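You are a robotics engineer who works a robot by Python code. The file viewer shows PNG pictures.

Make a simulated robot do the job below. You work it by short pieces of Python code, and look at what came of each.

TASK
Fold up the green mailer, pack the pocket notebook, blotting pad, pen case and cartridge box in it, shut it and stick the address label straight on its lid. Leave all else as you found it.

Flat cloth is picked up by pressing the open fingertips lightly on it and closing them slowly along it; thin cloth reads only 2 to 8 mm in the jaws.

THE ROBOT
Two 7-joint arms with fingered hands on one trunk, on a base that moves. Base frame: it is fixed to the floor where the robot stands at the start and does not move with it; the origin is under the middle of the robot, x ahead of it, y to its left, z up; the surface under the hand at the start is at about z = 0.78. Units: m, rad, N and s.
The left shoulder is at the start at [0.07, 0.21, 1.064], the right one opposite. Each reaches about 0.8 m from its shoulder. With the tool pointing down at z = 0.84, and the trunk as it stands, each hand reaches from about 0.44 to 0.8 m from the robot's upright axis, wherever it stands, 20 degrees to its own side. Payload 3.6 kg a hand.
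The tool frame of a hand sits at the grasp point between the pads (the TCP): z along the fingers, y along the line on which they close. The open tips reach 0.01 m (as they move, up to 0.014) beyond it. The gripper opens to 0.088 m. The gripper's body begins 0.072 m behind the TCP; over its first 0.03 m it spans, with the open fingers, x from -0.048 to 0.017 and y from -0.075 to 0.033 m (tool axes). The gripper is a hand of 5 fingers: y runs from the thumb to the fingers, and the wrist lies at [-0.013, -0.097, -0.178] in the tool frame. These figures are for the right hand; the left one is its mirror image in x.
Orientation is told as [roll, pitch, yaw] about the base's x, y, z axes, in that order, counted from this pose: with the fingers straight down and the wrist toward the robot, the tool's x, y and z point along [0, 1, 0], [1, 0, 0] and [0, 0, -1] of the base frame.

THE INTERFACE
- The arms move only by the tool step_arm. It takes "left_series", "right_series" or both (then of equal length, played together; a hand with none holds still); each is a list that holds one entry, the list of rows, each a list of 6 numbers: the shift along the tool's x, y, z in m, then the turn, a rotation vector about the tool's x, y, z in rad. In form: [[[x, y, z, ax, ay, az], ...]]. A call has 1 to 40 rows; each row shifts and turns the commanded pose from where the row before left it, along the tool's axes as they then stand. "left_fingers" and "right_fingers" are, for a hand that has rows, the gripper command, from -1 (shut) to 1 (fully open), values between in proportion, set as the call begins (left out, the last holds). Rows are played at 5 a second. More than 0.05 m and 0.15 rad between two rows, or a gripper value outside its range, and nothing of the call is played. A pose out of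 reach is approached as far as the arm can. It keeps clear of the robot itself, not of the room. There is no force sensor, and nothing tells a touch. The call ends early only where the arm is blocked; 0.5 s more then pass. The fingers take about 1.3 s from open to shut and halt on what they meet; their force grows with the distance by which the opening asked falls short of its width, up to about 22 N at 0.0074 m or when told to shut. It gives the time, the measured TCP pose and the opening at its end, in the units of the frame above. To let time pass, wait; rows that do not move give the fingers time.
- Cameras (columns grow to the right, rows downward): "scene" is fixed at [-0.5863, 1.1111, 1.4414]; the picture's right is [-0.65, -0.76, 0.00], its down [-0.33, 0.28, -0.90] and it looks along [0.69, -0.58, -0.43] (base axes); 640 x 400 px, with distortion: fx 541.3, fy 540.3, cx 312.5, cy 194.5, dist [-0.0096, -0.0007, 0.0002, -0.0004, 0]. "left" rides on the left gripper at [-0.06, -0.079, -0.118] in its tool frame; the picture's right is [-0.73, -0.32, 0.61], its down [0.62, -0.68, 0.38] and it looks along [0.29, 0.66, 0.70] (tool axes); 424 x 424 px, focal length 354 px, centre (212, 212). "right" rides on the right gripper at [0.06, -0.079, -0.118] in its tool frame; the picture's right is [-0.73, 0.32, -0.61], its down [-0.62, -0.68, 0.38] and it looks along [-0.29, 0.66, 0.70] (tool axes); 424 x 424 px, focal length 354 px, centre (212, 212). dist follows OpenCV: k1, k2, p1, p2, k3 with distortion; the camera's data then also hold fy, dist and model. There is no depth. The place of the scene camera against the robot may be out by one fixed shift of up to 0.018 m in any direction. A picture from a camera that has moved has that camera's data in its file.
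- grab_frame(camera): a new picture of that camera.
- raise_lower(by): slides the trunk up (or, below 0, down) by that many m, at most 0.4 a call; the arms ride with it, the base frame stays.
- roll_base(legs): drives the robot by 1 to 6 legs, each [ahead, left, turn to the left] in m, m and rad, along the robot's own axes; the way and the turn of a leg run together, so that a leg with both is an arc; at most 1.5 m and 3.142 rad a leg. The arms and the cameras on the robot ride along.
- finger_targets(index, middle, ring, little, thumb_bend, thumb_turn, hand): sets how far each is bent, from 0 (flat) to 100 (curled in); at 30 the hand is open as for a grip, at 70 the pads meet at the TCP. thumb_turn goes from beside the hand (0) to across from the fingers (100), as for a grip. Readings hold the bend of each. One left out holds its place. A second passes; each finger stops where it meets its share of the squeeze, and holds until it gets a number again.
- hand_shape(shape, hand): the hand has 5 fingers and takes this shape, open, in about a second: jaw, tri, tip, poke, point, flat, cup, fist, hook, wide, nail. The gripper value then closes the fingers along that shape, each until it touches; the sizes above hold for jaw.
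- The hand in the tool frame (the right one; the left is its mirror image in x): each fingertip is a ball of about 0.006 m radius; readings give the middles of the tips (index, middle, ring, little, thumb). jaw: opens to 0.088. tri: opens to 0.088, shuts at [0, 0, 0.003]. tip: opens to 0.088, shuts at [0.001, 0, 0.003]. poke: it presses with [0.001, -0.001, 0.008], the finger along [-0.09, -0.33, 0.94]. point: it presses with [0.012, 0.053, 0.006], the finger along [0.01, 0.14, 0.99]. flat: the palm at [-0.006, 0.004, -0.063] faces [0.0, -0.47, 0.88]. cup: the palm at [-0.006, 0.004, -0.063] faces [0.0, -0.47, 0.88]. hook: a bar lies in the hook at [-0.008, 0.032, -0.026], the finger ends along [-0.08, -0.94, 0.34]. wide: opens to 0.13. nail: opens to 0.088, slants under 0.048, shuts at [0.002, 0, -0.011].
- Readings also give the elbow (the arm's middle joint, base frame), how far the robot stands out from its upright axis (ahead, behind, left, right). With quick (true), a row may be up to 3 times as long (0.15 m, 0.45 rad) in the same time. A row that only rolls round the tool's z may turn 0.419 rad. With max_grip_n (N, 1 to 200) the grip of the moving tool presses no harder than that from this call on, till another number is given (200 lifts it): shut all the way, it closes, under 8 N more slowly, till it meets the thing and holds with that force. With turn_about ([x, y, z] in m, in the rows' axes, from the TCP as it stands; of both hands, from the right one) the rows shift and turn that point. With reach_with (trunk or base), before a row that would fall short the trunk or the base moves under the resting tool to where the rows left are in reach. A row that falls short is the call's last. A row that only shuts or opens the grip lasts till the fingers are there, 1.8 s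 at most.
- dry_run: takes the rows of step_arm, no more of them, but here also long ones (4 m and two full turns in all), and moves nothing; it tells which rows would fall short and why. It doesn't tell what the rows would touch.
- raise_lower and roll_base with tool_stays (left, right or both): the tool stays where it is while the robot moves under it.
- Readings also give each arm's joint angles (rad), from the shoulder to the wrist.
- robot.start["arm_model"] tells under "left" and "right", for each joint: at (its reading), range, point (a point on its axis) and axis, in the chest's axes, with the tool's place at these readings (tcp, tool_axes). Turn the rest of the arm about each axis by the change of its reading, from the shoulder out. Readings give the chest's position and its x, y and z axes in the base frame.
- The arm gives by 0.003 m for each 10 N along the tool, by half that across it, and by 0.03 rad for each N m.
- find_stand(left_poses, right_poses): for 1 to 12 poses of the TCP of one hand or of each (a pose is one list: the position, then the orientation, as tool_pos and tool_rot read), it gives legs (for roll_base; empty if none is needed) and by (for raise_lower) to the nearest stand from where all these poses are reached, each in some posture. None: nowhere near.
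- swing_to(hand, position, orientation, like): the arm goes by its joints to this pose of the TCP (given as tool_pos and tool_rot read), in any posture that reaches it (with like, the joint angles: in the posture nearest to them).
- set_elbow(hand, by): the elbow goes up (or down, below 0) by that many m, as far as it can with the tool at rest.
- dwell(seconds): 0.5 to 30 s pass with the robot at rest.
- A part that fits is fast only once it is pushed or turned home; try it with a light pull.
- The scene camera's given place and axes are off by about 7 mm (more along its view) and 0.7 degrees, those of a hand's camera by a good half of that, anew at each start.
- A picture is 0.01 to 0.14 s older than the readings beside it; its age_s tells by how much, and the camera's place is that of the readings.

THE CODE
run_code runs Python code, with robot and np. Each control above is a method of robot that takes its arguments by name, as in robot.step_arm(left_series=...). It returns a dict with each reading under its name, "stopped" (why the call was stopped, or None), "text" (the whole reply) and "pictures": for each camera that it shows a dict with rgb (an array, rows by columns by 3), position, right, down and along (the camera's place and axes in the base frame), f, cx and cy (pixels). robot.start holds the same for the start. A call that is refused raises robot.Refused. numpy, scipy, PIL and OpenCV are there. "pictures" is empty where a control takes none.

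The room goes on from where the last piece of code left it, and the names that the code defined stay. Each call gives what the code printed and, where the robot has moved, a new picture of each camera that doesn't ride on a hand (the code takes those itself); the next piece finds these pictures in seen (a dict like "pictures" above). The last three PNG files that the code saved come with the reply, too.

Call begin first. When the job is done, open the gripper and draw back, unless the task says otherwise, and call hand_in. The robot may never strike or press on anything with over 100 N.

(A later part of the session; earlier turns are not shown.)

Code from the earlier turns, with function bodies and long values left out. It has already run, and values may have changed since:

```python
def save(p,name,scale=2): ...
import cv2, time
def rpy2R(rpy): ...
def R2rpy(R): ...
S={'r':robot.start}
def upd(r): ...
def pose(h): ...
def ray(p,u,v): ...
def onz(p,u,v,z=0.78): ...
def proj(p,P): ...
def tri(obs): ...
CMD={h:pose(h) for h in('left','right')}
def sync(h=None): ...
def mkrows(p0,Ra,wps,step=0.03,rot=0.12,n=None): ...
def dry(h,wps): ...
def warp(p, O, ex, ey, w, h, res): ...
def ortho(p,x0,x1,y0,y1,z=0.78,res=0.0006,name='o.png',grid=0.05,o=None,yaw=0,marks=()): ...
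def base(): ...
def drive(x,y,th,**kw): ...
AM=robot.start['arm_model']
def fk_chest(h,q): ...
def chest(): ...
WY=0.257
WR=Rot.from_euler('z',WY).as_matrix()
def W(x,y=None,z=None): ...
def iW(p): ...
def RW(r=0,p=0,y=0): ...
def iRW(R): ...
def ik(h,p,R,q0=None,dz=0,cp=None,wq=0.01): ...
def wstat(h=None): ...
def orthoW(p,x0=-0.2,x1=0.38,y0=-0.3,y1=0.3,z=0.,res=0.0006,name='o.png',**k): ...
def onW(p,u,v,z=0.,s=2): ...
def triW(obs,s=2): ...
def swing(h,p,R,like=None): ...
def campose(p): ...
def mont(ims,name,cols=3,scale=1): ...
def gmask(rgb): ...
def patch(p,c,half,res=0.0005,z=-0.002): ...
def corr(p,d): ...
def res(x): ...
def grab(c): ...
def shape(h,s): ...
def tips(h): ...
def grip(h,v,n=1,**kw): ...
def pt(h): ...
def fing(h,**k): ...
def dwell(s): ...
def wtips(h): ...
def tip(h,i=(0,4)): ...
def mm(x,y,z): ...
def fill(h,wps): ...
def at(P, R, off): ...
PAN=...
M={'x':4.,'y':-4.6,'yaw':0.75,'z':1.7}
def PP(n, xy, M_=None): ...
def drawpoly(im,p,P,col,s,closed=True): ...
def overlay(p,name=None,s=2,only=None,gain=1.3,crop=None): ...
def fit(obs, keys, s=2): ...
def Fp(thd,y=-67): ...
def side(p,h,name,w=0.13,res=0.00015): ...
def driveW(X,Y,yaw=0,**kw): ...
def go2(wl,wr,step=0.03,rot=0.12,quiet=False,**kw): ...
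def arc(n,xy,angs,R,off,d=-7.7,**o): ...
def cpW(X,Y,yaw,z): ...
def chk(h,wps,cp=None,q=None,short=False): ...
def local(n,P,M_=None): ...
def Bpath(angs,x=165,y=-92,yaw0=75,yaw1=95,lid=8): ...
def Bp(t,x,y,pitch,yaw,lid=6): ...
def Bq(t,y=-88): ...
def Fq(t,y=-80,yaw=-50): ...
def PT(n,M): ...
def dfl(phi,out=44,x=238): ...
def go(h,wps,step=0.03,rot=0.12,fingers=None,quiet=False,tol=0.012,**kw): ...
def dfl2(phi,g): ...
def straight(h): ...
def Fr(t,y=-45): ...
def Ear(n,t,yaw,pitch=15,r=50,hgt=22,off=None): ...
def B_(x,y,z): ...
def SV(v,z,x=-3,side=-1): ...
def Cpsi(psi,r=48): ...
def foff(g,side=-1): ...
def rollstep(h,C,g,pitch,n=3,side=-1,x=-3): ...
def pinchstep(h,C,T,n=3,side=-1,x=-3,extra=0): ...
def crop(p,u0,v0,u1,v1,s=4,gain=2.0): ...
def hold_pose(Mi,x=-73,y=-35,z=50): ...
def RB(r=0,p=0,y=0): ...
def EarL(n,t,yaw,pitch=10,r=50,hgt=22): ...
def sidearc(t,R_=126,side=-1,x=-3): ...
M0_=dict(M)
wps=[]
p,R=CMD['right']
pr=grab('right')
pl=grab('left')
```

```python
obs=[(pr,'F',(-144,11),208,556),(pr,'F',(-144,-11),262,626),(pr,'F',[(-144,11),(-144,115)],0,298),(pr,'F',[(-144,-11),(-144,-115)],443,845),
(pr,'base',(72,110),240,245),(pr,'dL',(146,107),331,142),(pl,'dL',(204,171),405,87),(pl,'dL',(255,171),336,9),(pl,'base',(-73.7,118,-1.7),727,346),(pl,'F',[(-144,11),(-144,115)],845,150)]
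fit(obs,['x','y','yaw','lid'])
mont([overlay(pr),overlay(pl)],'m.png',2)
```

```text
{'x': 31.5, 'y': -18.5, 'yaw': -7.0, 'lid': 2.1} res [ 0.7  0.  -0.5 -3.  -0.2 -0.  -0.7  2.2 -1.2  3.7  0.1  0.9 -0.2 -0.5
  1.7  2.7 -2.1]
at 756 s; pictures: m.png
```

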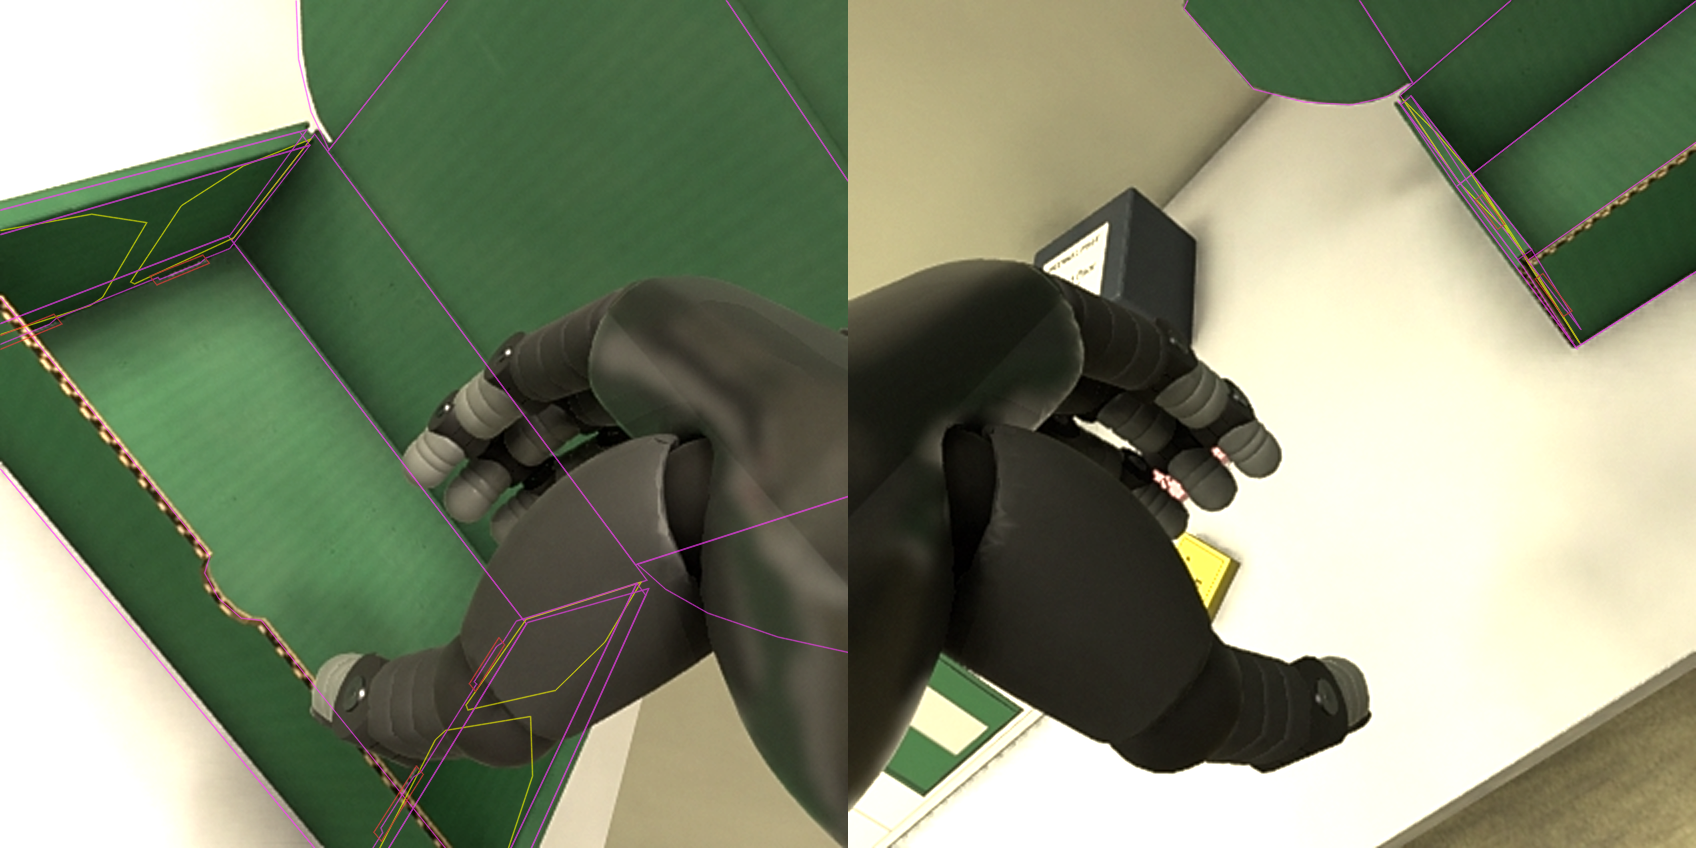

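```python
def robW():
    b=base(); return (*(iW([*b[:2],0.78])[:2]*1000),np.degrees(b[2]-WY))
def rel(x,y,z,yaw=0,r=0,p=0):
    X,Y,a=robW(); c,s=np.cos(np.radians(a)),np.sin(np.radians(a))
    return (mm(X+c*x-s*y,Y+s*x+c*y,z),RW(r,p,yaw+a))
print(robW())
wl=[rel(470,250,220,-10)]; wr=[rel(470,-230,220,20)]
chk('left',wl); chk('right',wr)
go('right',[(mm(-60,-60,180),RW(0,0,15))]+wr,quiet=True); go('left',wl,quiet=True); shape('left','flat')
driveW(-520,120,0); sync(); wstat()
pl=grab('left'); save(pl,'l0.png')
```

```text
(np.float64(-484.9699565284465), np.float64(-291.2973416713525), np.float64(25.668509221860877))
[-170.  138.  220.] [ 0.  0. 16.] [ 1.94  1.27 -1.77  2.21  1.28 -1.17  0.85] 0.000 0.000 m0.24 el [-536.  235.  377.] wr [-266.  124.  398.]
[  38. -295.  220.] [ 0.  0. 46.] [ 1.87  1.25 -1.7   2.18  1.36 -1.11  0.66] 0.000 0.000 m0.30 el [-104. -652.  372.] wr [ -20. -373.  398.]
base [-0.1211 -0.0854  0.273 ] None
robot W [-529.  132.] 0.916732472209318
left W [-64.  384.  218.7] [ 0.3 -0.3 -9.6] err [0. 0. 0.] [0. 0. 0.] q [1.576, 1.265, -1.354, 2.222, 1.239, -1.285, 0.81] w 0.0806
right W [-54.4 -94.4 220.6] [ 0.1 -0.4 20.9] err [0. 0. 0.] [0. 0. 0.] q [2.264, 1.213, -2.138, 2.189, 1.415, -0.977, 0.684] w 0.0436
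at 765 s; pictures: scene, l0.png
```

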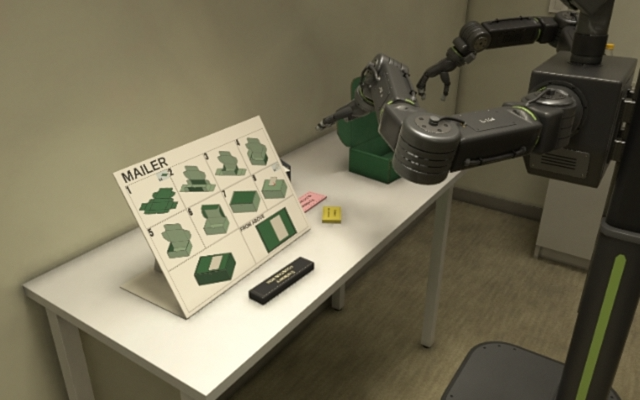

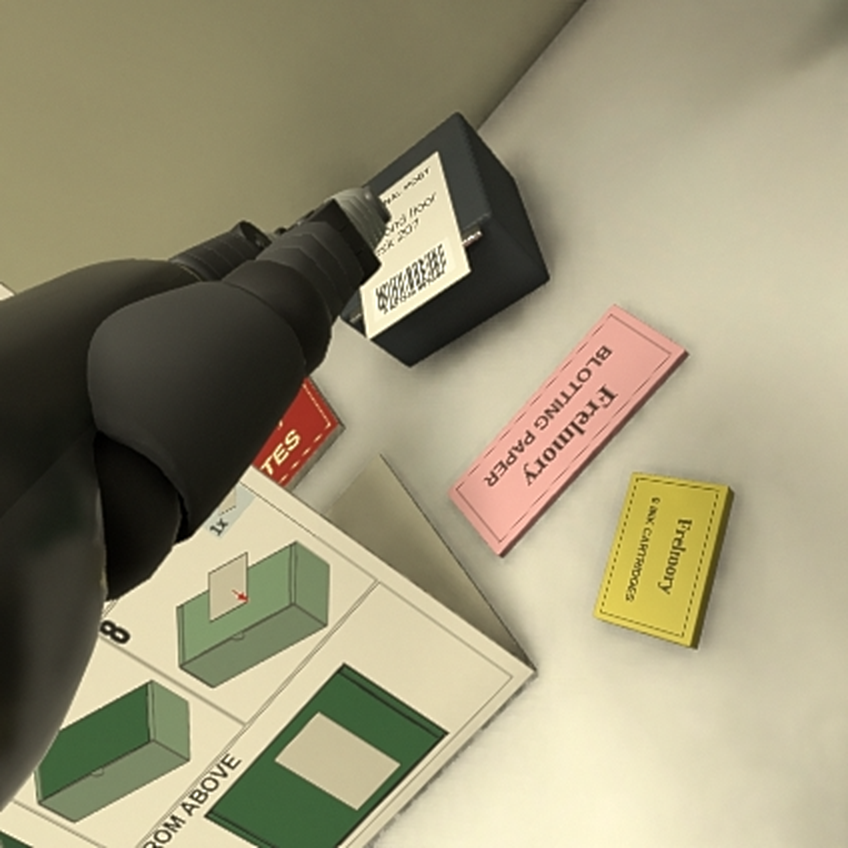

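```python
V={}; V[0]=pl
wl=[(mm(60,330,220),RW(0,0,0)),(mm(210,360,220),RW(0,0,45))]
chk('left',wl)
go('left',[wl[0]],quiet=True); V[1]=grab('left')
go('left',[wl[1]],quiet=True); V[2]=grab('left'); wstat('left')
save(V[1],'l1.png'); save(V[2],'l2.png')
```

```text
[ 60. 330. 220.] [0. 0. 0.] [ 1.96  0.8  -1.91  1.74  1.29 -1.09  1.03] 0.000 0.000 m0.32 el [-246.  546.  418.] wr [-37. 343. 398.]
[210. 360. 220.] [ 0.  0. 45.] [ 1.71  0.07 -1.79  0.32  1.25 -1.3   1.08] 0.000 0.001 m0.11 el [-157.  340.  373.] wr [132. 301. 398.]
left W [211.6 361.5 221.4] [-0.2 -0.1 45. ] err [1.6 1.5 1.4] [-0.1 -0.2  0. ] q [1.728, 0.044, -1.922, 0.278, 1.393, -1.279, 1.054] w 0.0806
at 768 s; pictures: scene, l1.png, l2.png
```

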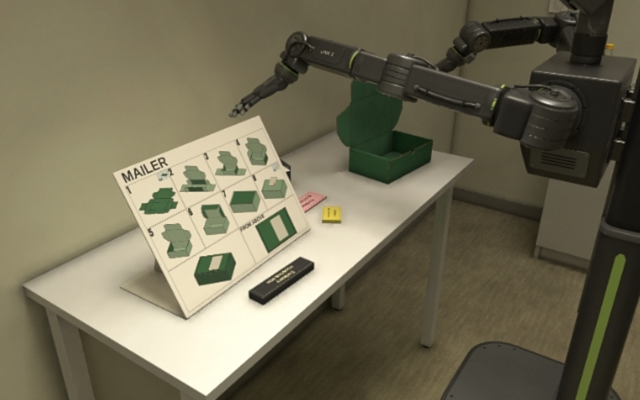

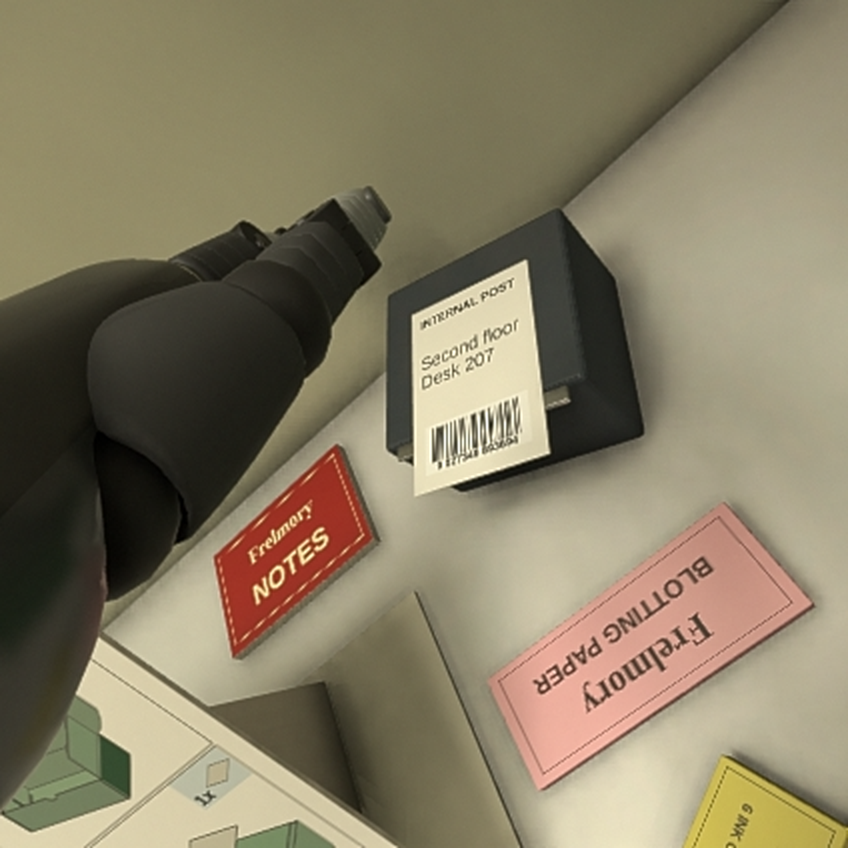

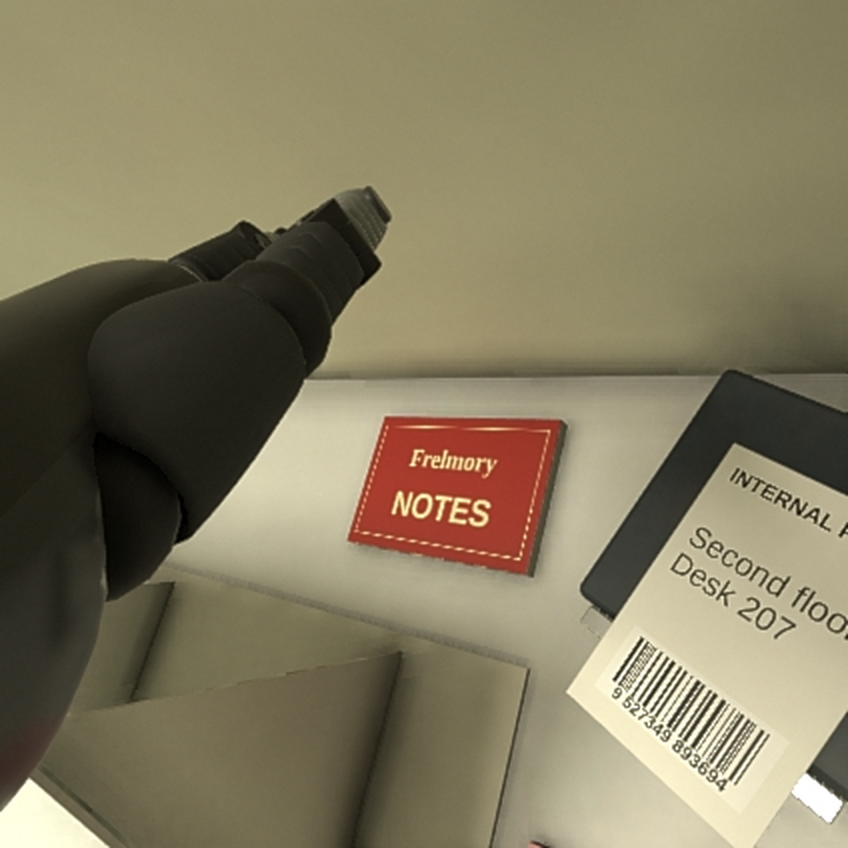

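```python
def T(name,*o): 
    X,e=triW([(V[k],u,v) for k,u,v in o]); print(name,X,np.round(e,4) if np.ndim(e) else round(float(e),4)); return X
print('notebook')
T('nb far right',(1,336,445),(2,561,420))
T('nb near right',(1,374,537),(2,527,575),(0,340,424))
T('nb far left',(1,214,556),(2,386,417))
T('nb near left',(1,233,656),(2,348,541))
print('pad')
T('far right',(0,615,305),(1,723,503))
T('near right',(0,688,350),(1,814,602))
T('near left',(0,499,554),(1,542,786))
T('far left',(0,450,490),(1,489,679),(2,533,841))
print('cart'); T('c',(0,636,472),(1,724,756))
print('label')
T('far right',(0,438,152),(1,527,260))
T('near right',(0,471,273),(1,551,454))
T('near left',(0,369,339),(1,415,495),(2,567,691))
T('far left',(1,412,313),(2,735,444))
print('disp')
T('top far right',(0,459,112),(1,560,207))
T('top near right',(0,488,219),(1,583,380))
T('top near left',(1,386,449),(2,580,590))
T('top far left',(1,388,296),(2,728,369))
T('bot near right',(0,550,279),(1,644,433))
print('board')
T('foot corner',(0,382,455),(1,416,592),(2,527,667))
T('top corner',(0,3,284),(1,104,635))
print(onW(V[0],537,673,0)*1000, onW(V[2],165,564,0)*1000, onW(V[2],305,379,0)*1000,onW(V[2],840,374,0)*1000)
```

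```text
notebook
nb far right [330.1 475.1   6.6] [[ 0.5 -0.2]
 [-0.6 -0.2]]
nb near right [240.4 470.3   7.9] [[ 0.6  0.3]
 [-0.1 -0.3]
 [-0.4 -0.2]]
nb far left [325.8 611.5   8.4] [[ 0.4 -0.1]
 [-0.4 -0.2]]
nb near left [236.8 607.7  10. ] [[ 0.5 -0.2]
 [-0.5 -0.2]]
pad
far right [128.  287.3   5.4] [[-1.   0.3]
 [ 1.4 -0.2]]
near right [ 71.8 283.8   3.2] [[-1.   0.3]
 [ 1.4 -0.1]]
near left [ 66.7 433.    3.3] [[-0.2  0. ]
 [ 0.3 -0. ]]
far left [123.1 434.5   5. ] [[-0.9  0.6]
 [ 1.2 -0.9]
 [-0.3  0.4]]
cart
c [ 38.9 348.6  10. ] [[-1.2  0.3]
 [ 1.6  0. ]]
label
far right [264.3 285.   76.9] [[-0.7  0.1]
 [ 0.9 -0.1]]
near right [161.7 329.2  74.5] [[-0.6  0.1]
 [ 0.8 -0.1]]
near left [192.4 398.6  75. ] [[-0.8  0.2]
 [ 0.9 -0.2]
 [ 0.1  0.2]]
far left [295.3 353.8  78. ] [[ 0.3 -0.2]
 [-0.6 -0.2]]
disp
top far right [282.9 255.2  72.4] [[-0.5  0.2]
 [ 0.7 -0.1]]
top near right [184.9 299.4  71.9] [[-0.2  0.1]
 [ 0.3 -0. ]]
top near left [230.8 404.4  73.8] [[ 0.7 -0.3]
 [-1.  -0.3]]
top far left [328.8 363.5  73. ] [[ 0.4 -0.2]
 [-0.8 -0.2]]
bot near right [185.4 297.    2.1] [[-0.7  0.2]
 [ 0.9 -0.1]]
board
foot corner [195.2 461.1  -1. ] [[-1.1  0.3]
 [ 0.5 -0.1]
 [ 0.9  0.5]]
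top corner [ 84.7 419.6 259.4] [[ 36.   -0.7]
 [-48.5   8.5]]
[  3.2578 454.9125   0.    ] [185.3711 821.8925   0.    ] [358.6131 725.2892   0.    ] [361.5285 339.4368   0.    ]
at 768 s; pictures: none, as the robot has not moved
```

```python
T('fin rear bottom',(1,324,683),(2,400,652))
T('top corner',(1,104,635),(2,33,775))
print('fin2',onW(V[2],172,582,0.002)*1000,onW(V[2],133,700,0.002)*1000,'fin1',onW(V[2],357,840,0.002)*1000,onW(V[1],362,812,0.002)*1000)
print(S['r']['text'])
print(AM['right'])
```

```text
fin rear bottom [181.7 544.    2.2] [[-0. -0.]
 [ 0. -0.]]
top corner [128.6 470.  213.9] [[-17.7   0.2]
 [ 18.8   6.4]]
fin2 [173.9027 798.511    2.    ] [ 82.1156 789.7504   2.    ] fin1 [ 82.9214 536.2013   2.    ] [103.223  540.8262   2.    ]
time_s: 768.4
left_tool_pos: [0.5368, 0.3244, 1.0014]
left_tool_rot: [-0.003, -0.001, 1.043]
left_grip_width: 0.0806
left_shape: flat
left_bend: [1.0, 0.0, 0.0, 1.0, 70.0, 0.0]
left_fingertips: [[-0.0099, 0.0798, -0.0215], [0.008, 0.0891, -0.0164], [0.0268, 0.0816, -0.0215], [0.0461, 0.0628, -0.0296], [-0.0339, 0.0473, -0.04]]
left_joint angles: [1.728, 0.044, -1.922, 0.278, 1.393, -1.279, 1.054]
left_elbow: [0.1846, 0.2051, 1.1533]
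right_tool_pos: [0.3956, -0.1846, 1.0006]
right_tool_rot: [0.001, -0.007, 0.621]
right_grip_width: 0.0436
right_shape: jaw
right_bend: [51.0, 50.0, 50.0, 50.0, 51.0, 100.0]
right_fingertips: [[0.0044, 0.0278, 0.0032], [-0.0097, 0.0273, 0.0028], [-0.0229, 0.0278, -0.0006], [-0.0355, 0.0301, -0.0108], [-0.0001, -0.0289, 0.0018]]
right_joint angles: [2.271, 1.215, -2.142, 2.192, 1.415, -0.979, 0.686]
right_elbow: [0.1813, -0.5105, 1.1873]
left joints allow a turn about the tool's z of: [1.222, 0.0]
trunk travel left (down, up): [-0.652, 0.288]
robot x, y, heading: [-0.1211, -0.0854, 0.273]
stands out: [0.822, 0.267, 0.304, 0.562]
chest position: [-0.121, -0.0869, 1.1164]
chest axes: [[0.963, 0.2696, -0.0031], [-0.2696, 0.963, 0.0005], [0.0031, 0.0004, 1.0]]
{'at': [2.18428, 0.12863, -1.73364, 1.72823, -1.62909, 1.41023, -1.53397], 'range': [[-1.15192, 2.96706], [-0.40143, 2.56563], [-2.56563, 2.56563], [0.03491, 2.51327], [-2.86234, 2.86234], [-1.41372, 1.41372], [-3.00197, 3.00197]], 'point': [[0.0682, -0.1443, 0.0], [0.0682, -0.2122, -0.0001], [0.1427, -0.2241, 0.0525], [0.3223, -0.2234, 0.1737], [0.3528, -0.1306, 0.1763], [0.3662, 0.0648, 0.1472], [0.3993, 0.0649, 0.1033]], 'axis': [[0.0, -1.0, -0.0018], [0.5772, 0.0015, -0.8166], [0.8099, -0.1292, 0.5722], [-0.5526, 0.1593, 0.8181], [0.0674, 0.9869, -0.1467], [-0.7971, -0.0351, -0.6028], [0.6031, 0.0022, -0.7976]], 'slides': [False, False, False, False, False, False, False], 'tcp': [0.4633, 0.0779, -0.0304], 'tool_axes': [[0.0, 1.0, 0.0028], [1.0, 0.0, 0.0017], [0.0017, 0.0028, -1.0]]}
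at 768 s; pictures: none, as the robot has not moved
```

```python
from scipy.spatial import cKDTree
def grid(a,b,c,n=40,m=40):
    a,b,c=map(np.array,(a,b,c)); return np.array([a+(b-a)*u+(c-a)*v for u in np.linspace(0,1,n) for v in np.linspace(0,1,m)])
board=grid((3,455,0),(-10,885,0),(150,458,272),90,70)
fin=np.array([np.array((8,535,0))*(1-u-v)+np.array((182,544,0))*u+np.array((125,541,225))*v for u in np.linspace(0,1,40) for v in np.linspace(0,1,40) if u+v<=1])
disp=np.vstack([grid((185,299,z),(283,255,z),(231,404,z),25,25) for z in (20,45,73)]+[grid((162,329,76),(264,285,76),(192,399,76),25,20)])
wall=grid((365,200,0),(365,800,0),(365,200,400),100,60)
OB={'board':cKDTree(board),'fin':cKDTree(fin),'disp':cKDTree(disp),'wall':cKDTree(wall)}
def armpts(h,q,cp):
    c,C=cp; p,R,pts,ax=fk_chest(h,q); P=np.array([iW(c+C@x)*1000 for x in pts]); tcp=iW(c+C@p)*1000; Rw=WR.T@C@R
    sx=1 if h=='right' else -1; out=[]
    for a,b,r,n in [(1,3,52,'upper'),(3,5,43,'fore'),(5,6,38,'wrist')]:
        for t in np.linspace(0,1,12): out.append((P[a]*(1-t)+P[b]*t,r,n))
    for o,r,n in [((60,-79,-118),20,'cam'),((25,-60,-110),18,'stalk'),((-14,-40,-100),36,'body'),((-14,0,-85),34,'body'),((-30,25,-68),17,'kn'),((3,25,-68),17,'kn')]:
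        out.append((tcp+Rw@(np.array(o)*[sx,1,1]),r,n))
    return out
def clear(h,q,cp=None):
    A=armpts(h,q,chest() if cp is None else cp); X=np.array([a[0] for a in A]); r=np.array([a[1] for a in A]); res={}
    for k,t in OB.items():
        d=t.query(X)[0]-r; i=d.argmin(); res[k]=(round(float(d[i])),A[i][2])
    return res
q0=S['r']['right_joint angles']; best=[]
for Yg,ps in [(515,8)]:
  for X in (-340,-380):
    for Y in (120,180,240,300):
      for hd in (30,45):
        for cz in (330,420,500):
            cp=cpW(X,Y,hd,cz); k=ik('right',mm(283,Yg,5),RW(0,0,ps),q0=[1.5,0.3,-1.8,0.8,1.2,-1.1,1.8],cp=cp)
            if k['ep']<0.001 and k['er']<0.01:
                c=clear('right',k['q'],cp); best.append((c['board'][0],X,Y,hd,cz,np.round(k['q'],2),round(k['margin'],2),c))
best.sort(key=lambda b:-b[0])
for b in best[:14]: print(b)
```

```text
(22, -340, 300, 45, 330, array([ 1.49,  0.79, -1.93,  1.57,  0.81, -1.17,  1.74]), 0.24, {'board': (22, 'fore'), 'fin': (29, 'cam'), 'disp': (62, 'body'), 'wall': (36, 'kn')})
(20, -340, 240, 45, 330, array([ 1.49,  0.59, -1.94,  1.35,  0.89, -1.15,  1.7 ]), 0.27, {'board': (20, 'fore'), 'fin': (29, 'cam'), 'disp': (62, 'body'), 'wall': (36, 'kn')})
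(17, -340, 180, 45, 330, array([ 1.44,  0.38, -1.88,  1.04,  0.95, -1.13,  1.6 ]), 0.29, {'board': (17, 'fore'), 'fin': (29, 'cam'), 'disp': (62, 'body'), 'wall': (36, 'kn')})
(17, -340, 300, 45, 420, array([ 1.15,  0.72, -1.69,  1.37,  0.59, -1.11,  1.7 ]), 0.31, {'board': (17, 'fore'), 'fin': (29, 'cam'), 'disp': (62, 'body'), 'wall': (36, 'kn')})
(16, -340, 300, 30, 330, array([ 1.46,  0.37, -1.89,  1.26,  0.88, -1.11,  1.58]), 0.31, {'board': (16, 'fore'), 'fin': (29, 'cam'), 'disp': (62, 'body'), 'wall': (36, 'kn')})
(16, -380, 300, 45, 330, array([ 1.42,  0.79, -1.82,  1.41,  0.82, -1.12,  1.58]), 0.3, {'board': (16, 'fore'), 'fin': (29, 'cam'), 'disp': (62, 'body'), 'wall': (36, 'kn')})
(15, -340, 240, 45, 420, array([ 1.17,  0.52, -1.68,  1.12,  0.65, -1.09,  1.64]), 0.33, {'board': (15, 'fore'), 'fin': (29, 'cam'), 'disp': (62, 'body'), 'wall': (36, 'kn')})
(15, -380, 240, 45, 330, array([ 1.42,  0.58, -1.82,  1.17,  0.89, -1.1 ,  1.53]), 0.31, {'board': (15, 'fore'), 'fin': (29, 'cam'), 'disp': (62, 'body'), 'wall': (36, 'kn')})
(14, -340, 240, 30, 330, array([ 1.4 ,  0.15, -1.8 ,  0.94,  0.9 , -1.1 ,  1.46]), 0.31, {'board': (14, 'fore'), 'fin': (29, 'cam'), 'disp': (62, 'body'), 'wall': (36, 'kn')})
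(11, -340, 300, 30, 420, array([ 1.14,  0.29, -1.62,  1.02,  0.6 , -1.05,  1.48]), 0.36, {'board': (11, 'fore'), 'fin': (29, 'cam'), 'disp': (62, 'body'), 'wall': (36, 'kn')})
(11, -380, 180, 45, 330, array([ 1.36,  0.34, -1.71,  0.81,  0.91, -1.08,  1.39]), 0.33, {'board': (11, 'fore'), 'fin': (29, 'cam'), 'disp': (62, 'body'), 'wall': (36, 'kn')})
(11, -380, 300, 45, 420, array([ 1.09,  0.69, -1.56,  1.19,  0.61, -1.03,  1.54]), 0.38, {'board': (11, 'fore'), 'fin': (29, 'cam'), 'disp': (62, 'body'), 'wall': (36, 'kn')})
(10, -340, 120, 45, 330, array([ 1.32,  0.08, -1.59,  0.5 ,  0.84, -1.09,  1.32]), 0.32, {'board': (10, 'fore'), 'fin': (29, 'cam'), 'disp': (62, 'body'), 'wall': (36, 'kn')})
(10, -340, 180, 45, 420, array([ 1.13,  0.26, -1.54,  0.74,  0.64, -1.04,  1.47]), 0.37, {'board': (10, 'fore'), 'fin': (29, 'cam'), 'disp': (62, 'body'), 'wall': (36, 'kn')})
at 768 s; pictures: none, as the robot has not moved
```

```python
wl=[(mm(60,330,220),RW(0,0,0)),(mm(-120,450,220),RW(0,0,20)),(mm(-200,560,220),RW(0,0,30)),(mm(-350,680,250),RW(0,0,100))]
chk('left',wl)
go('left',wl[:2],quiet=True); V[3]=grab('left')
go('left',wl[2:3],quiet=True); V[4]=grab('left')
go('left',wl[3:],quiet=True); V[5]=grab('left'); wstat('left')
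save(V[3],'l1.png'); save(V[4],'l2.png'); save(V[5],'l3.png')
```

```text
[ 60. 330. 220.] [0. 0. 0.] [ 1.96  0.8  -1.91  1.73  1.29 -1.09  1.02] 0.000 0.000 m0.33 el [-248.  545.  417.] wr [-37. 343. 398.]
[-120.  450.  220.] [ 0.  0. 20.] [ 2.57  1.42 -2.37  2.4   1.18 -1.41  1.3 ] 0.000 0.000 m0.00 el [-416.  641.  381.] wr [-215.  429.  398.]
[-200.  560.  220.] [ 0.  0. 30.] [ 0.77  2.18 -0.78  2.44  1.3  -0.97  1.17] 0.000 0.000 m0.07 el [-564.  602.  465.] wr [-290.  523.  398.]
[-350.  680.  250.] [  0.   0. 100.] [ 0.7   2.57 -0.94  2.35  1.46 -1.26  1.88] 0.000 0.000 m0.00 el [-611.  524.  536.] wr [-346.  583.  428.]
left W [-125.2  457.5  220.1] [ 0.1  0.1 20.4] err [  74.8 -102.5    0.1] [ 0.1  0.2 -9.6] q [2.756, 1.428, -2.545, 2.41, 1.196, -1.414, 1.292] w 0.0806
['left hand out of reach, approached as far as the arm can: row 1 (row 1: joint 3, 6 at its end (1 is at the shoulder); short by 0.019 m and 0.017 rad)', "left joints allow a turn about the tool's z of: [2.094, 0.0]", 'trunk travel left (down, up): [-0.652, 0.288]']
Traceback (most recent call last):
  File "code109", line 5, in <module>
    go('left',wl[2:3],quiet=True); V[4]=grab('left')
    ~~^^^^^^^^^^^^^^^^^^^^^^^^^^^
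  File "code59", line 12, in go
    status(h); print([l for l in r['text'].split('\n') if ':' not in l[:26] or 'short' in l]); sync(h); raise RuntimeError('fell short')
                                                                                                        ^^^^^^^^^^^^^^^^^^^^^^^^^^^^^^^^
RuntimeError: fell short
at 773 s; pictures: scene
```

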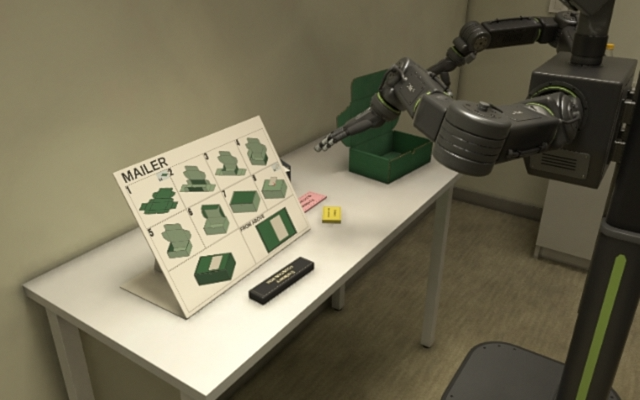

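```python
go('left',[rel(500,260,230,10)],quiet=True)
X,Y,a=robW(); driveW(X,Y,25); sync(); V[4]=grab('left')
driveW(X,Y,50); sync(); V[5]=grab('left'); wstat()
save(V[3],'l1.png'); save(V[4],'l2.png'); save(V[5],'l3.png')
```

```text
base [-0.1228 -0.0881  0.698 ] None
robot W [-531.  130.] 25.2674387652693
base [-0.1205 -0.0867  1.131 ] None
robot W [-529.  131.] 50.07651129443395
left W [-402.1  687.4  229.5] [ 0.1 -0.2 60.1] err [0. 0. 0.] [0. 0. 0.] q [2.358, 1.056, -2.257, 2.115, 1.269, -1.154, 1.267] w 0.0806
right W [-45.2 345.5 219.9] [ 0.2 -0.3 69.8] err [0. 0. 0.] [0. 0. 0.] q [2.267, 1.213, -2.143, 2.189, 1.415, -0.976, 0.684] w 0.0436
at 779 s; pictures: scene, l1.png, l2.png, l3.png
```

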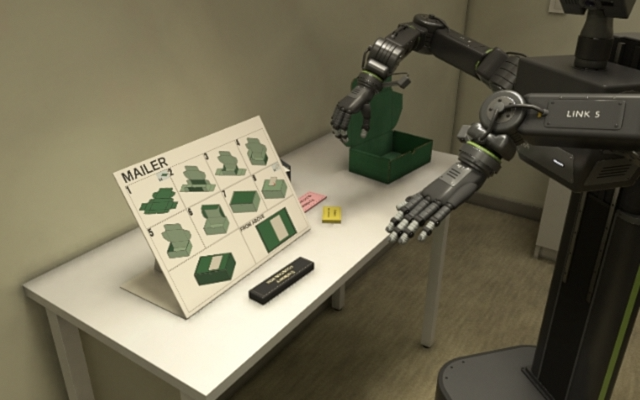

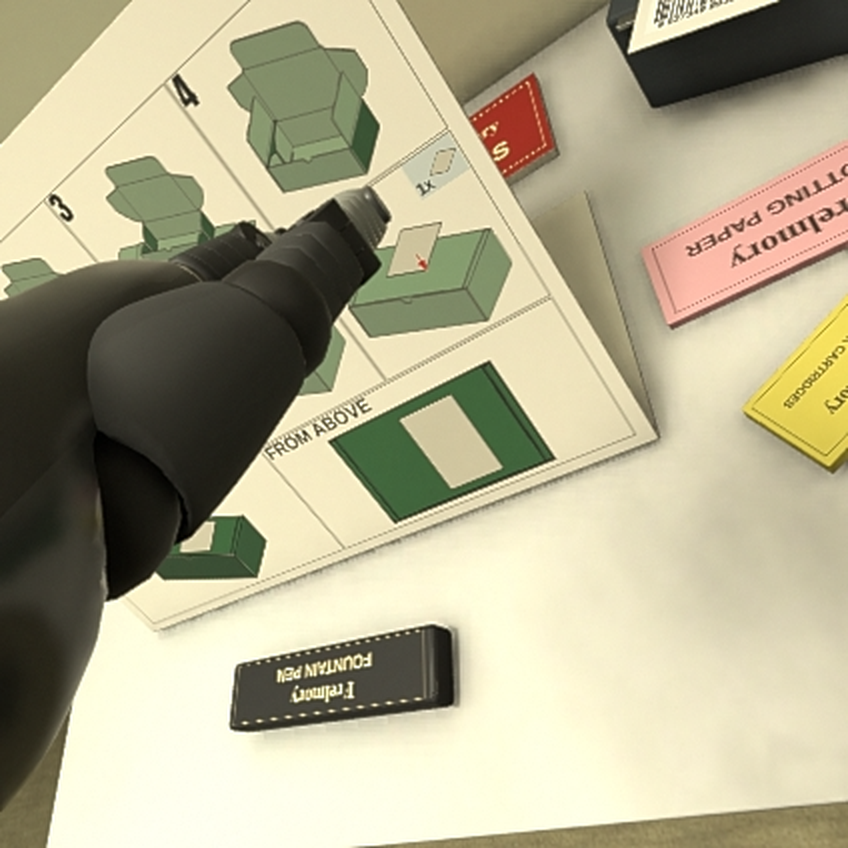

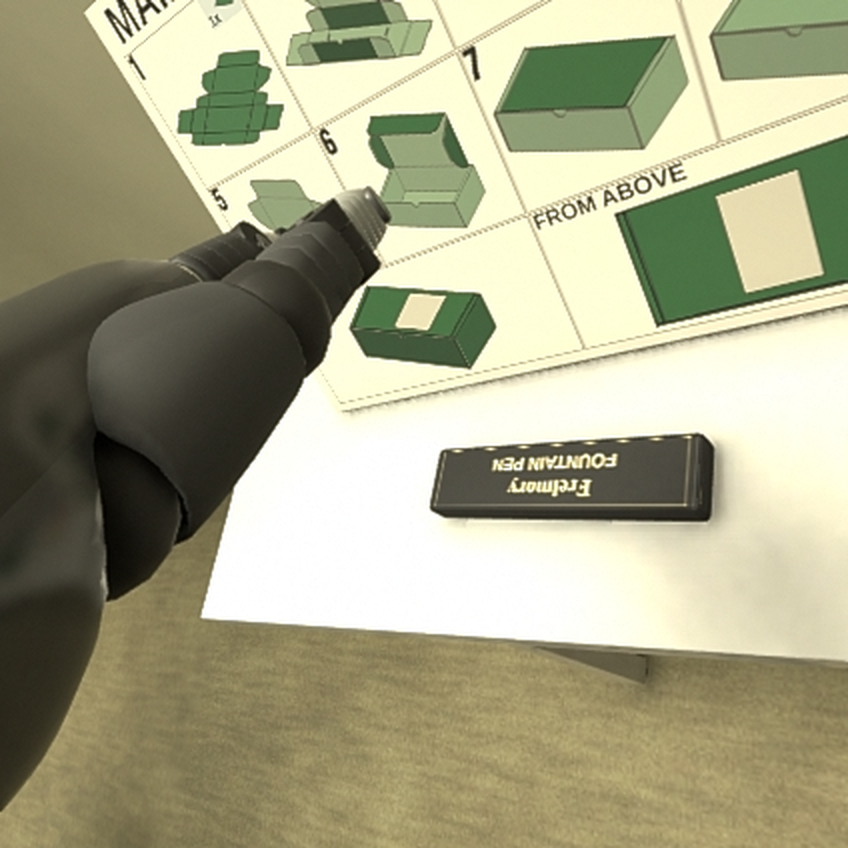

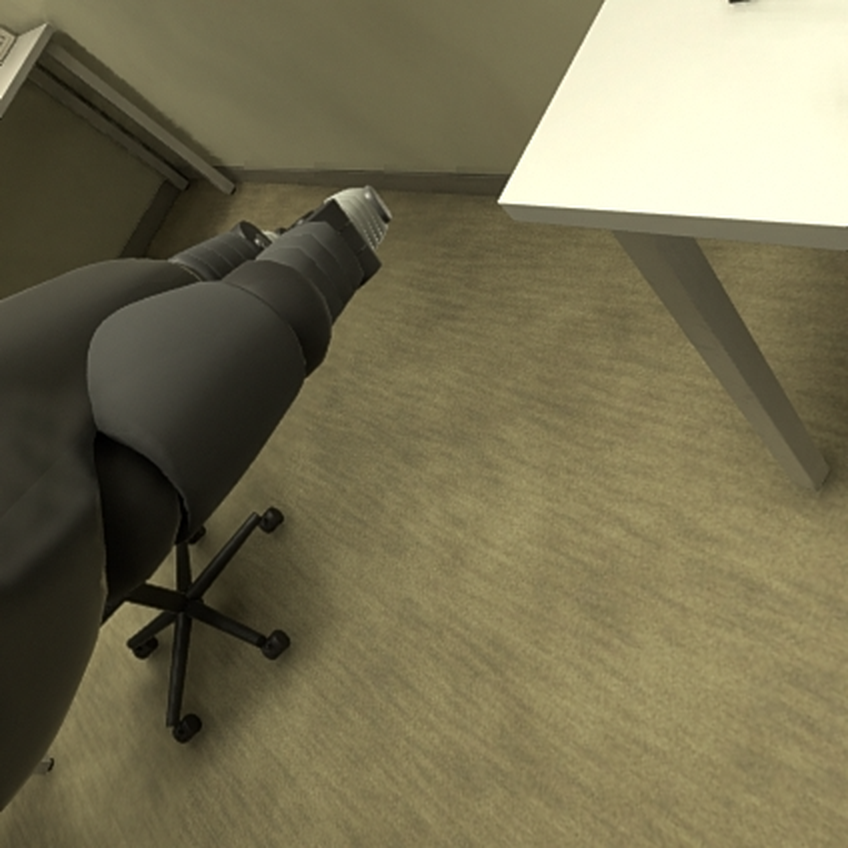

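```python
T('pen far right',(3,432,624),(4,700,433))
T('pen near right',(3,436,707),(4,699,511))
T('pen near left',(3,230,725),(4,431,508))
T('pen far left',(3,233,659),(4,440,450))
T('cart far left',(0,593,616),(3,744,409)); T('cart near left',(0,693,646),(3,830,465))
for uv in [(636,472),(727,485),(693,646),(593,616)]: print(onW(V[0],*uv,0.012)*1000)
print('leg',onW(V[5],820,488,-0.78)*1000,'chair',onW(V[5],275,655,-0.78)*1000)
def boxob():
    pts=[]
    from matplotlib.path import Path
    for n in ['lid','tuck','dL','dR','B','F','oL','oR','iL','iR']:
        poly=np.array(PAN[n][3],float); lo,hi=poly.min(0),poly.max(0)
        g=np.array([(x,y) for x in np.arange(lo[0],hi[0]+.1,4) for y in np.arange(lo[1],hi[1]+.1,4)])
        g=np.array([q for q in g if cv2.pointPolygonTest(poly.astype(np.float32),(float(q[0]),float(q[1])),True)>-1])
        pts.append(PP(n,g))
    OB['box']=cKDTree(np.vstack(pts))
try: boxob()
except Exception as e:
    print(e)
```

```text
pen far right [-62.  597.3  10.9] [[-0.3 -0.5]
 [ 0.2  0.6]]
pen near right [-105.3  595.5   15.6] [[-0.9 -1.5]
 [ 0.7  1.7]]
pen near left [-92.9 762.   11.1] [[-0.   0.1]
 [-0.  -0.1]]
pen far left [-52.1 763.3  10.7] [[ 0.5  0.9]
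 [-0.4 -1. ]]
cart far left [ -7.  408.1  23. ] [[ 0.8  0.3]
 [-0.7 -0.5]]
cart near left [-44.5 383.8  20.6] [[-0.6 -0.2]
 [ 0.5  0.4]]
[ 36.973  347.5031  12.    ]
[ -0.767  323.4609  12.    ]
[-42.0454 384.7894  12.    ]
[ -1.2237 411.0344  12.    ]
leg [-109.517   932.9144 -780.    ] chair [-876.4945 1808.7166 -780.    ]
No module named 'matplotlib'
at 779 s; pictures: none, as the robot has not moved
```

```python
def boxob():
    pts=[]
    for n in ['lid','tuck','dL','dR','B','F','oL','oR','iL','iR']:
        poly=np.array(PAN[n][3],float); lo,hi=poly.min(0),poly.max(0)
        g=np.array([(x,y) for x in np.arange(lo[0],hi[0]+.1,4) for y in np.arange(lo[1],hi[1]+.1,4)])
        g=np.array([q for q in g if cv2.pointPolygonTest(poly.astype(np.float32),(float(q[0]),float(q[1])),True)>-1])
        pts.append(PP(n,g))
    OB['box']=cKDTree(np.vstack(pts))
boxob()
def chk2(h,wps,cp=None,q=None):
    cp=chest() if cp is None else cp
    for p,R in wps:
        k=ik(h,p,R,q0=q,cp=cp); q=k['q']; c=clear(h,q,cp)
        print(np.round(iW(p)*1000),np.round(iRW(R)),np.round(q,2),'%.3f %.3f m%.2f'%(k['ep'],k['er'],k['margin']),{a:b for a,b in c.items() if b[0]<70})
def now(h):
    c=clear(h,S['r'][h+'_joint angles']); print(h,'clear',{a:b for a,b in c.items() if b[0]<90})
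path=[(mm(130,300,230),RW(0,0,50)),(mm(270,400,150),RW(0,0,50)),(mm(280,500,120),RW(0,0,45)),(mm(280,510,70),RW(0,0,25)),(mm(283,510,40),RW(0,0,14)),(mm(283,510,5),RW(0,0,12))]
chk2('right',path,cp=cpW(-340,270,45,335))
chk2('right',path[:1])
```

```text
[130. 300. 230.] [ 0.  0. 50.] [ 0.6   2.03 -0.45  2.51  1.52 -0.88  0.78] 0.002 0.011 m0.00 {}
[270. 400. 150.] [ 0.  0. 50.] [ 1.5   1.32 -1.51  1.93  1.19 -1.02  0.62] 0.000 0.000 m0.39 {'board': (63, 'cam'), 'wall': (39, 'kn'), 'box': (0, 'upper')}
[280. 500. 120.] [ 0.  0. 45.] [ 1.55  0.98 -1.66  1.67  1.07 -1.    0.86] 0.000 0.000 m0.42 {'board': (25, 'cam'), 'fin': (60, 'cam'), 'wall': (29, 'kn'), 'box': (42, 'upper')}
[280. 510.  70.] [ 0.  0. 25.] [ 1.56  0.85 -1.83  1.62  0.89 -1.09  1.37] 0.000 0.000 m0.32 {'board': (10, 'fore'), 'fin': (28, 'cam'), 'wall': (33, 'kn'), 'box': (69, 'upper')}
[283. 510.  40.] [ 0.  0. 14.] [ 1.55  0.76 -1.92  1.55  0.87 -1.14  1.61] 0.000 0.000 m0.27 {'board': (14, 'fore'), 'fin': (29, 'cam'), 'wall': (34, 'kn')}
[283. 510.   5.] [ 0.  0. 12.] [ 1.45  0.74 -1.88  1.49  0.8  -1.14  1.65] 0.000 0.000 m0.28 {'board': (27, 'fore'), 'fin': (22, 'cam'), 'disp': (55, 'body'), 'wall': (34, 'kn')}
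[130. 300. 230.] [ 0.  0. 50.] [ 1.84  1.29 -1.67  1.71  1.39 -1.13  0.46] 0.000 0.000 m0.28 {}
at 779 s; pictures: none, as the robot has not moved
```

```python
path=[(mm(170,300,210),RW(0,0,50)),(mm(270,400,150),RW(0,0,45)),(mm(280,460,110),RW(0,0,35)),(mm(283,465,70),RW(0,0,25)),(mm(283,470,35),RW(0,0,14)),(mm(283,510,25),RW(0,0,12)),(mm(283,510,5),RW(0,0,12))]
for st in [(-350,280,45,400),(-340,320,45,400),(-360,300,40,380)]:
    print(st); chk2('right',path,cp=cpW(*st))
```

```text
(-350, 280, 45, 400)
[170. 300. 210.] [ 0.  0. 50.] [ 0.76  1.85 -0.92  2.4   1.17 -0.8   0.75] 0.000 0.000 m0.12 {}
[270. 400. 150.] [ 0.  0. 45.] [ 1.21  1.31 -1.38  1.9   1.01 -0.93  0.75] 0.000 0.000 m0.48 {'board': (55, 'cam'), 'wall': (39, 'kn'), 'box': (37, 'upper')}
[280. 460. 110.] [ 0.  0. 35.] [ 1.29  1.07 -1.55  1.72  0.83 -0.98  1.07] 0.000 0.000 m0.43 {'board': (28, 'cam'), 'wall': (30, 'kn'), 'box': (43, 'upper')}
[283. 465.  70.] [ 0.  0. 25.] [ 1.24  0.98 -1.6   1.64  0.71 -1.03  1.32] 0.000 0.000 m0.39 {'board': (29, 'fore'), 'fin': (55, 'cam'), 'disp': (68, 'body'), 'wall': (30, 'kn'), 'box': (48, 'upper')}
[283. 470.  35.] [ 0.  0. 14.] [ 1.24  0.88 -1.69  1.55  0.65 -1.09  1.57] 0.000 0.000 m0.32 {'board': (26, 'fore'), 'fin': (38, 'cam'), 'disp': (41, 'body'), 'wall': (34, 'kn'), 'box': (64, 'upper')}
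[283. 510.  25.] [ 0.  0. 12.] [ 1.26  0.73 -1.73  1.39  0.68 -1.09  1.6 ] 0.000 0.000 m0.32 {'board': (16, 'fore'), 'fin': (27, 'cam'), 'disp': (64, 'body'), 'wall': (34, 'kn')}
[283. 510.   5.] [ 0.  0. 12.] [ 1.18  0.71 -1.67  1.35  0.63 -1.07  1.59] 0.000 0.000 m0.34 {'board': (23, 'fore'), 'fin': (22, 'cam'), 'disp': (55, 'body'), 'wall': (34, 'kn')}
(-340, 320, 45, 400)
[170. 300. 210.] [ 0.  0. 50.] [ 0.99  1.99 -1.18  2.44  1.24 -0.73  0.61] 0.000 0.000 m0.07 {}
[270. 400. 150.] [ 0.  0. 45.] [ 1.    1.44 -1.19  1.99  1.02 -0.9   0.72] 0.000 0.000 m0.51 {'board': (55, 'cam'), 'wall': (39, 'kn'), 'box': (43, 'upper')}
[280. 460. 110.] [ 0.  0. 35.] [ 1.2   1.2  -1.48  1.85  0.8  -0.98  1.07] 0.000 0.000 m0.43 {'board': (28, 'cam'), 'wall': (30, 'kn'), 'box': (44, 'upper')}
[283. 465.  70.] [ 0.  0. 25.] [ 1.17  1.11 -1.55  1.78  0.67 -1.03  1.32] 0.000 0.000 m0.38 {'board': (29, 'fore'), 'fin': (55, 'cam'), 'disp': (68, 'body'), 'wall': (30, 'kn'), 'box': (49, 'upper')}
[283. 470.  35.] [ 0.  0. 14.] [ 1.18  1.01 -1.65  1.7   0.6  -1.11  1.58] 0.000 0.000 m0.31 {'board': (26, 'fore'), 'fin': (38, 'cam'), 'disp': (41, 'body'), 'wall': (34, 'kn'), 'box': (66, 'upper')}
[283. 510.  25.] [ 0.  0. 12.] [ 1.23  0.87 -1.72  1.56  0.63 -1.12  1.64] 0.000 0.000 m0.30 {'board': (17, 'fore'), 'fin': (27, 'cam'), 'disp': (64, 'body'), 'wall': (34, 'kn')}
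[283. 510.   5.] [ 0.  0. 12.] [ 1.15  0.84 -1.66  1.52  0.58 -1.1   1.64] 0.000 0.000 m0.32 {'board': (25, 'fore'), 'fin': (22, 'cam'), 'disp': (55, 'body'), 'wall': (34, 'kn')}
(-360, 300, 40, 380)
[170. 300. 210.] [ 0.  0. 50.] [ 0.5   1.8  -0.58  2.33  1.3  -0.82  0.63] 0.000 0.000 m0.19 {}
[270. 400. 150.] [ 0.  0. 45.] [ 1.25  1.22 -1.34  1.83  1.08 -0.98  0.64] 0.000 0.000 m0.43 {'board': (55, 'cam'), 'wall': (39, 'kn'), 'box': (16, 'upper')}
[280. 460. 110.] [ 0.  0. 35.] [ 1.37  0.99 -1.59  1.67  0.91 -0.98  0.99] 0.000 0.000 m0.44 {'board': (28, 'cam'), 'wall': (30, 'kn'), 'box': (34, 'upper')}
[283. 465.  70.] [ 0.  0. 25.] [ 1.32  0.91 -1.64  1.61  0.78 -1.02  1.24] 0.000 0.000 m0.40 {'board': (29, 'fore'), 'fin': (55, 'cam'), 'disp': (68, 'body'), 'wall': (30, 'kn'), 'box': (39, 'upper')}
[283. 470.  35.] [ 0.  0. 14.] [ 1.31  0.82 -1.72  1.52  0.71 -1.08  1.49] 0.000 0.000 m0.34 {'board': (26, 'fore'), 'fin': (38, 'cam'), 'disp': (41, 'body'), 'wall': (34, 'kn'), 'box': (57, 'upper')}
[283. 510.  25.] [ 0.  0. 12.] [ 1.32  0.67 -1.75  1.37  0.73 -1.08  1.53] 0.000 0.000 m0.33 {'board': (14, 'fore'), 'fin': (27, 'cam'), 'disp': (64, 'body'), 'wall': (34, 'kn')}
[283. 510.   5.] [ 0.  0. 12.] [ 1.24  0.65 -1.69  1.32  0.69 -1.06  1.52] 0.000 0.000 m0.35 {'board': (21, 'fore'), 'fin': (22, 'cam'), 'disp': (55, 'body'), 'wall': (34, 'kn')}
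at 779 s; pictures: none, as the robot has not moved
```

```python
cz=iW(chest()[0])[2]*1000; print(cz)
upd(robot.raise_lower(by=(400-cz)/1000)); sync()
go('right',[(mm(100,330,240),RW(0,0,55)),(mm(225,340,200),RW(0,0,45))],quiet=True); now('right')
shape('right','wide'); grip('right',0.7,n=3)
driveW(-350,280,45,tool_stays='right'); sync(); wstat(); now('right'); now('left'); print(iW(chest()[0]), S['r']['right_elbow'], tips('right'))
V[6]=grab('right'); save(V[6],'r0.png')
```

```text
336.0000000000001
right clear {'wall': (85, 'kn')}
base [0.0139 0.1055 1.041 ] None
robot W [-350.  283.] 44.91989113825654
left W [-177.   822.   294.1] [ 0.1 -0.2 55.1] err [0. 0. 0.] [0. 0. 0.] q [2.353, 1.056, -2.262, 2.117, 1.258, -1.148, 1.272] w 0.0806
right W [223.2 338.7 198.7] [-0.1 -0.1 45.1] err [0. 0. 0.] [0. 0. 0.] q [2.131, 1.595, -2.217, 2.194, 1.093, -0.991, 0.738] w 0.1109
right clear {'wall': (87, 'kn'), 'box': (69, 'upper')}
left clear {}
[-0.3489  0.2825  0.4024] [0.5073, -0.0804, 1.1744] [[ 0.0046  0.0594 -0.005 ]
 [-0.01    0.062  -0.0026]
 [-0.0227  0.0617 -0.0058]
 [-0.0362  0.0584 -0.0252]
 [ 0.0004 -0.0603 -0.0056]]
at 792 s; pictures: scene, r0.png
```

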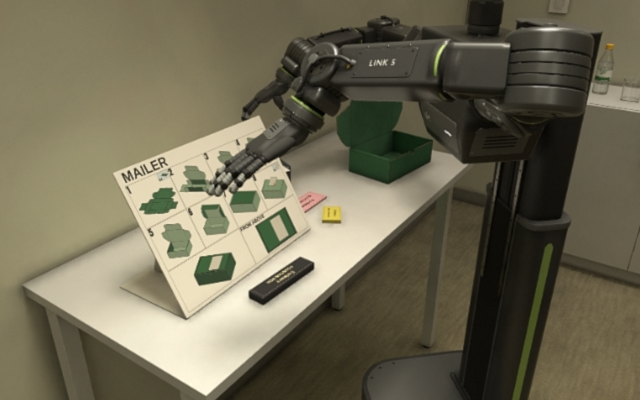

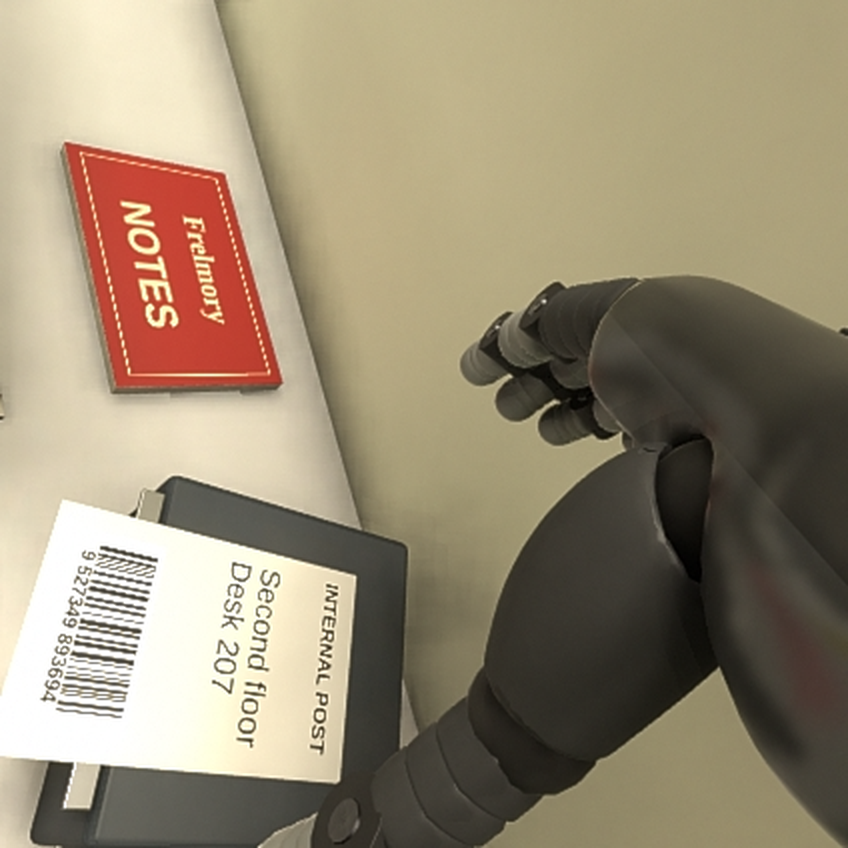

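```python
T('nb far right',(1,336,445),(2,561,420),(6,281,384))
T('nb near right',(1,374,537),(2,527,575),(0,340,424),(6,116,387))
T('nb far left',(1,214,556),(2,386,417),(6,223,172))
T('nb near left',(1,233,656),(2,348,541),(6,65,143))
print('wall',onW(V[6],215,0,0)*1000,onW(V[6],363,528,0)*1000)
for w in path[1:5]:
    go('right',[w],step=0.02,quiet=True); wstat('right'); now('right')
V[7]=grab('right'); save(V[7],'r0.png')
```

```text
nb far right [329.9 474.4   7.1] [[ 0.6 -0.4]
 [-0.3 -0.1]
 [-0.3 -0.6]]
nb near right [240.6 470.6   7.9] [[ 0.5  0.4]
 [-0.3 -0.4]
 [-0.6 -0.1]
 [-0.1  0.7]]
nb far left [326.1 612.6   8.1] [[ 0.1  0.2]
 [-0.8 -0.3]
 [ 0.1  1. ]]
nb near left [236.9 608.    9.9] [[ 0.3 -0.1]
 [-0.6 -0.3]
 [-0.   0.4]]
wall [359.5645 774.7716   0.    ] [363.8773 388.0961   0.    ]
right W [267.8 400.6 150. ] [-0.1 -0.1 45.1] err [-2.2  0.6  0. ] [ 0.  -0.1  0.1] q [1.864, 1.288, -2.157, 1.911, 1.037, -0.766, 0.881] w 0.1109
right clear {'board': (56, 'cam'), 'wall': (41, 'kn'), 'box': (87, 'upper')}
right W [279.  460.9 109.6] [ 0.2  0.  34.9] err [-1.   0.9 -0.4] [ 0.2  0.1 -0.1] q [1.691, 1.028, -2.1, 1.735, 0.878, -0.808, 1.269] w 0.1109
right clear {'board': (28, 'cam'), 'fin': (77, 'cam'), 'wall': (30, 'kn')}
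right W [283.  466.1  69.7] [ 0.2  0.3 25.3] err [-0.   1.1 -0.3] [0.  0.3 0.3] q [1.587, 0.939, -2.094, 1.655, 0.777, -0.866, 1.517] w 0.1109
right clear {'board': (31, 'fore'), 'fin': (57, 'cam'), 'disp': (70, 'body'), 'wall': (29, 'kn')}
right W [284.6 469.5  35.5] [ 0.4 -0.1 14.1] err [ 1.6 -0.5  0.5] [0.4 0.  0.1] q [1.477, 0.846, -2.058, 1.564, 0.723, -0.967, 1.738] w 0.1109
right clear {'board': (27, 'fore'), 'fin': (40, 'cam'), 'disp': (41, 'body'), 'wall': (33, 'kn')}
at 798 s; pictures: scene, r0.png
```

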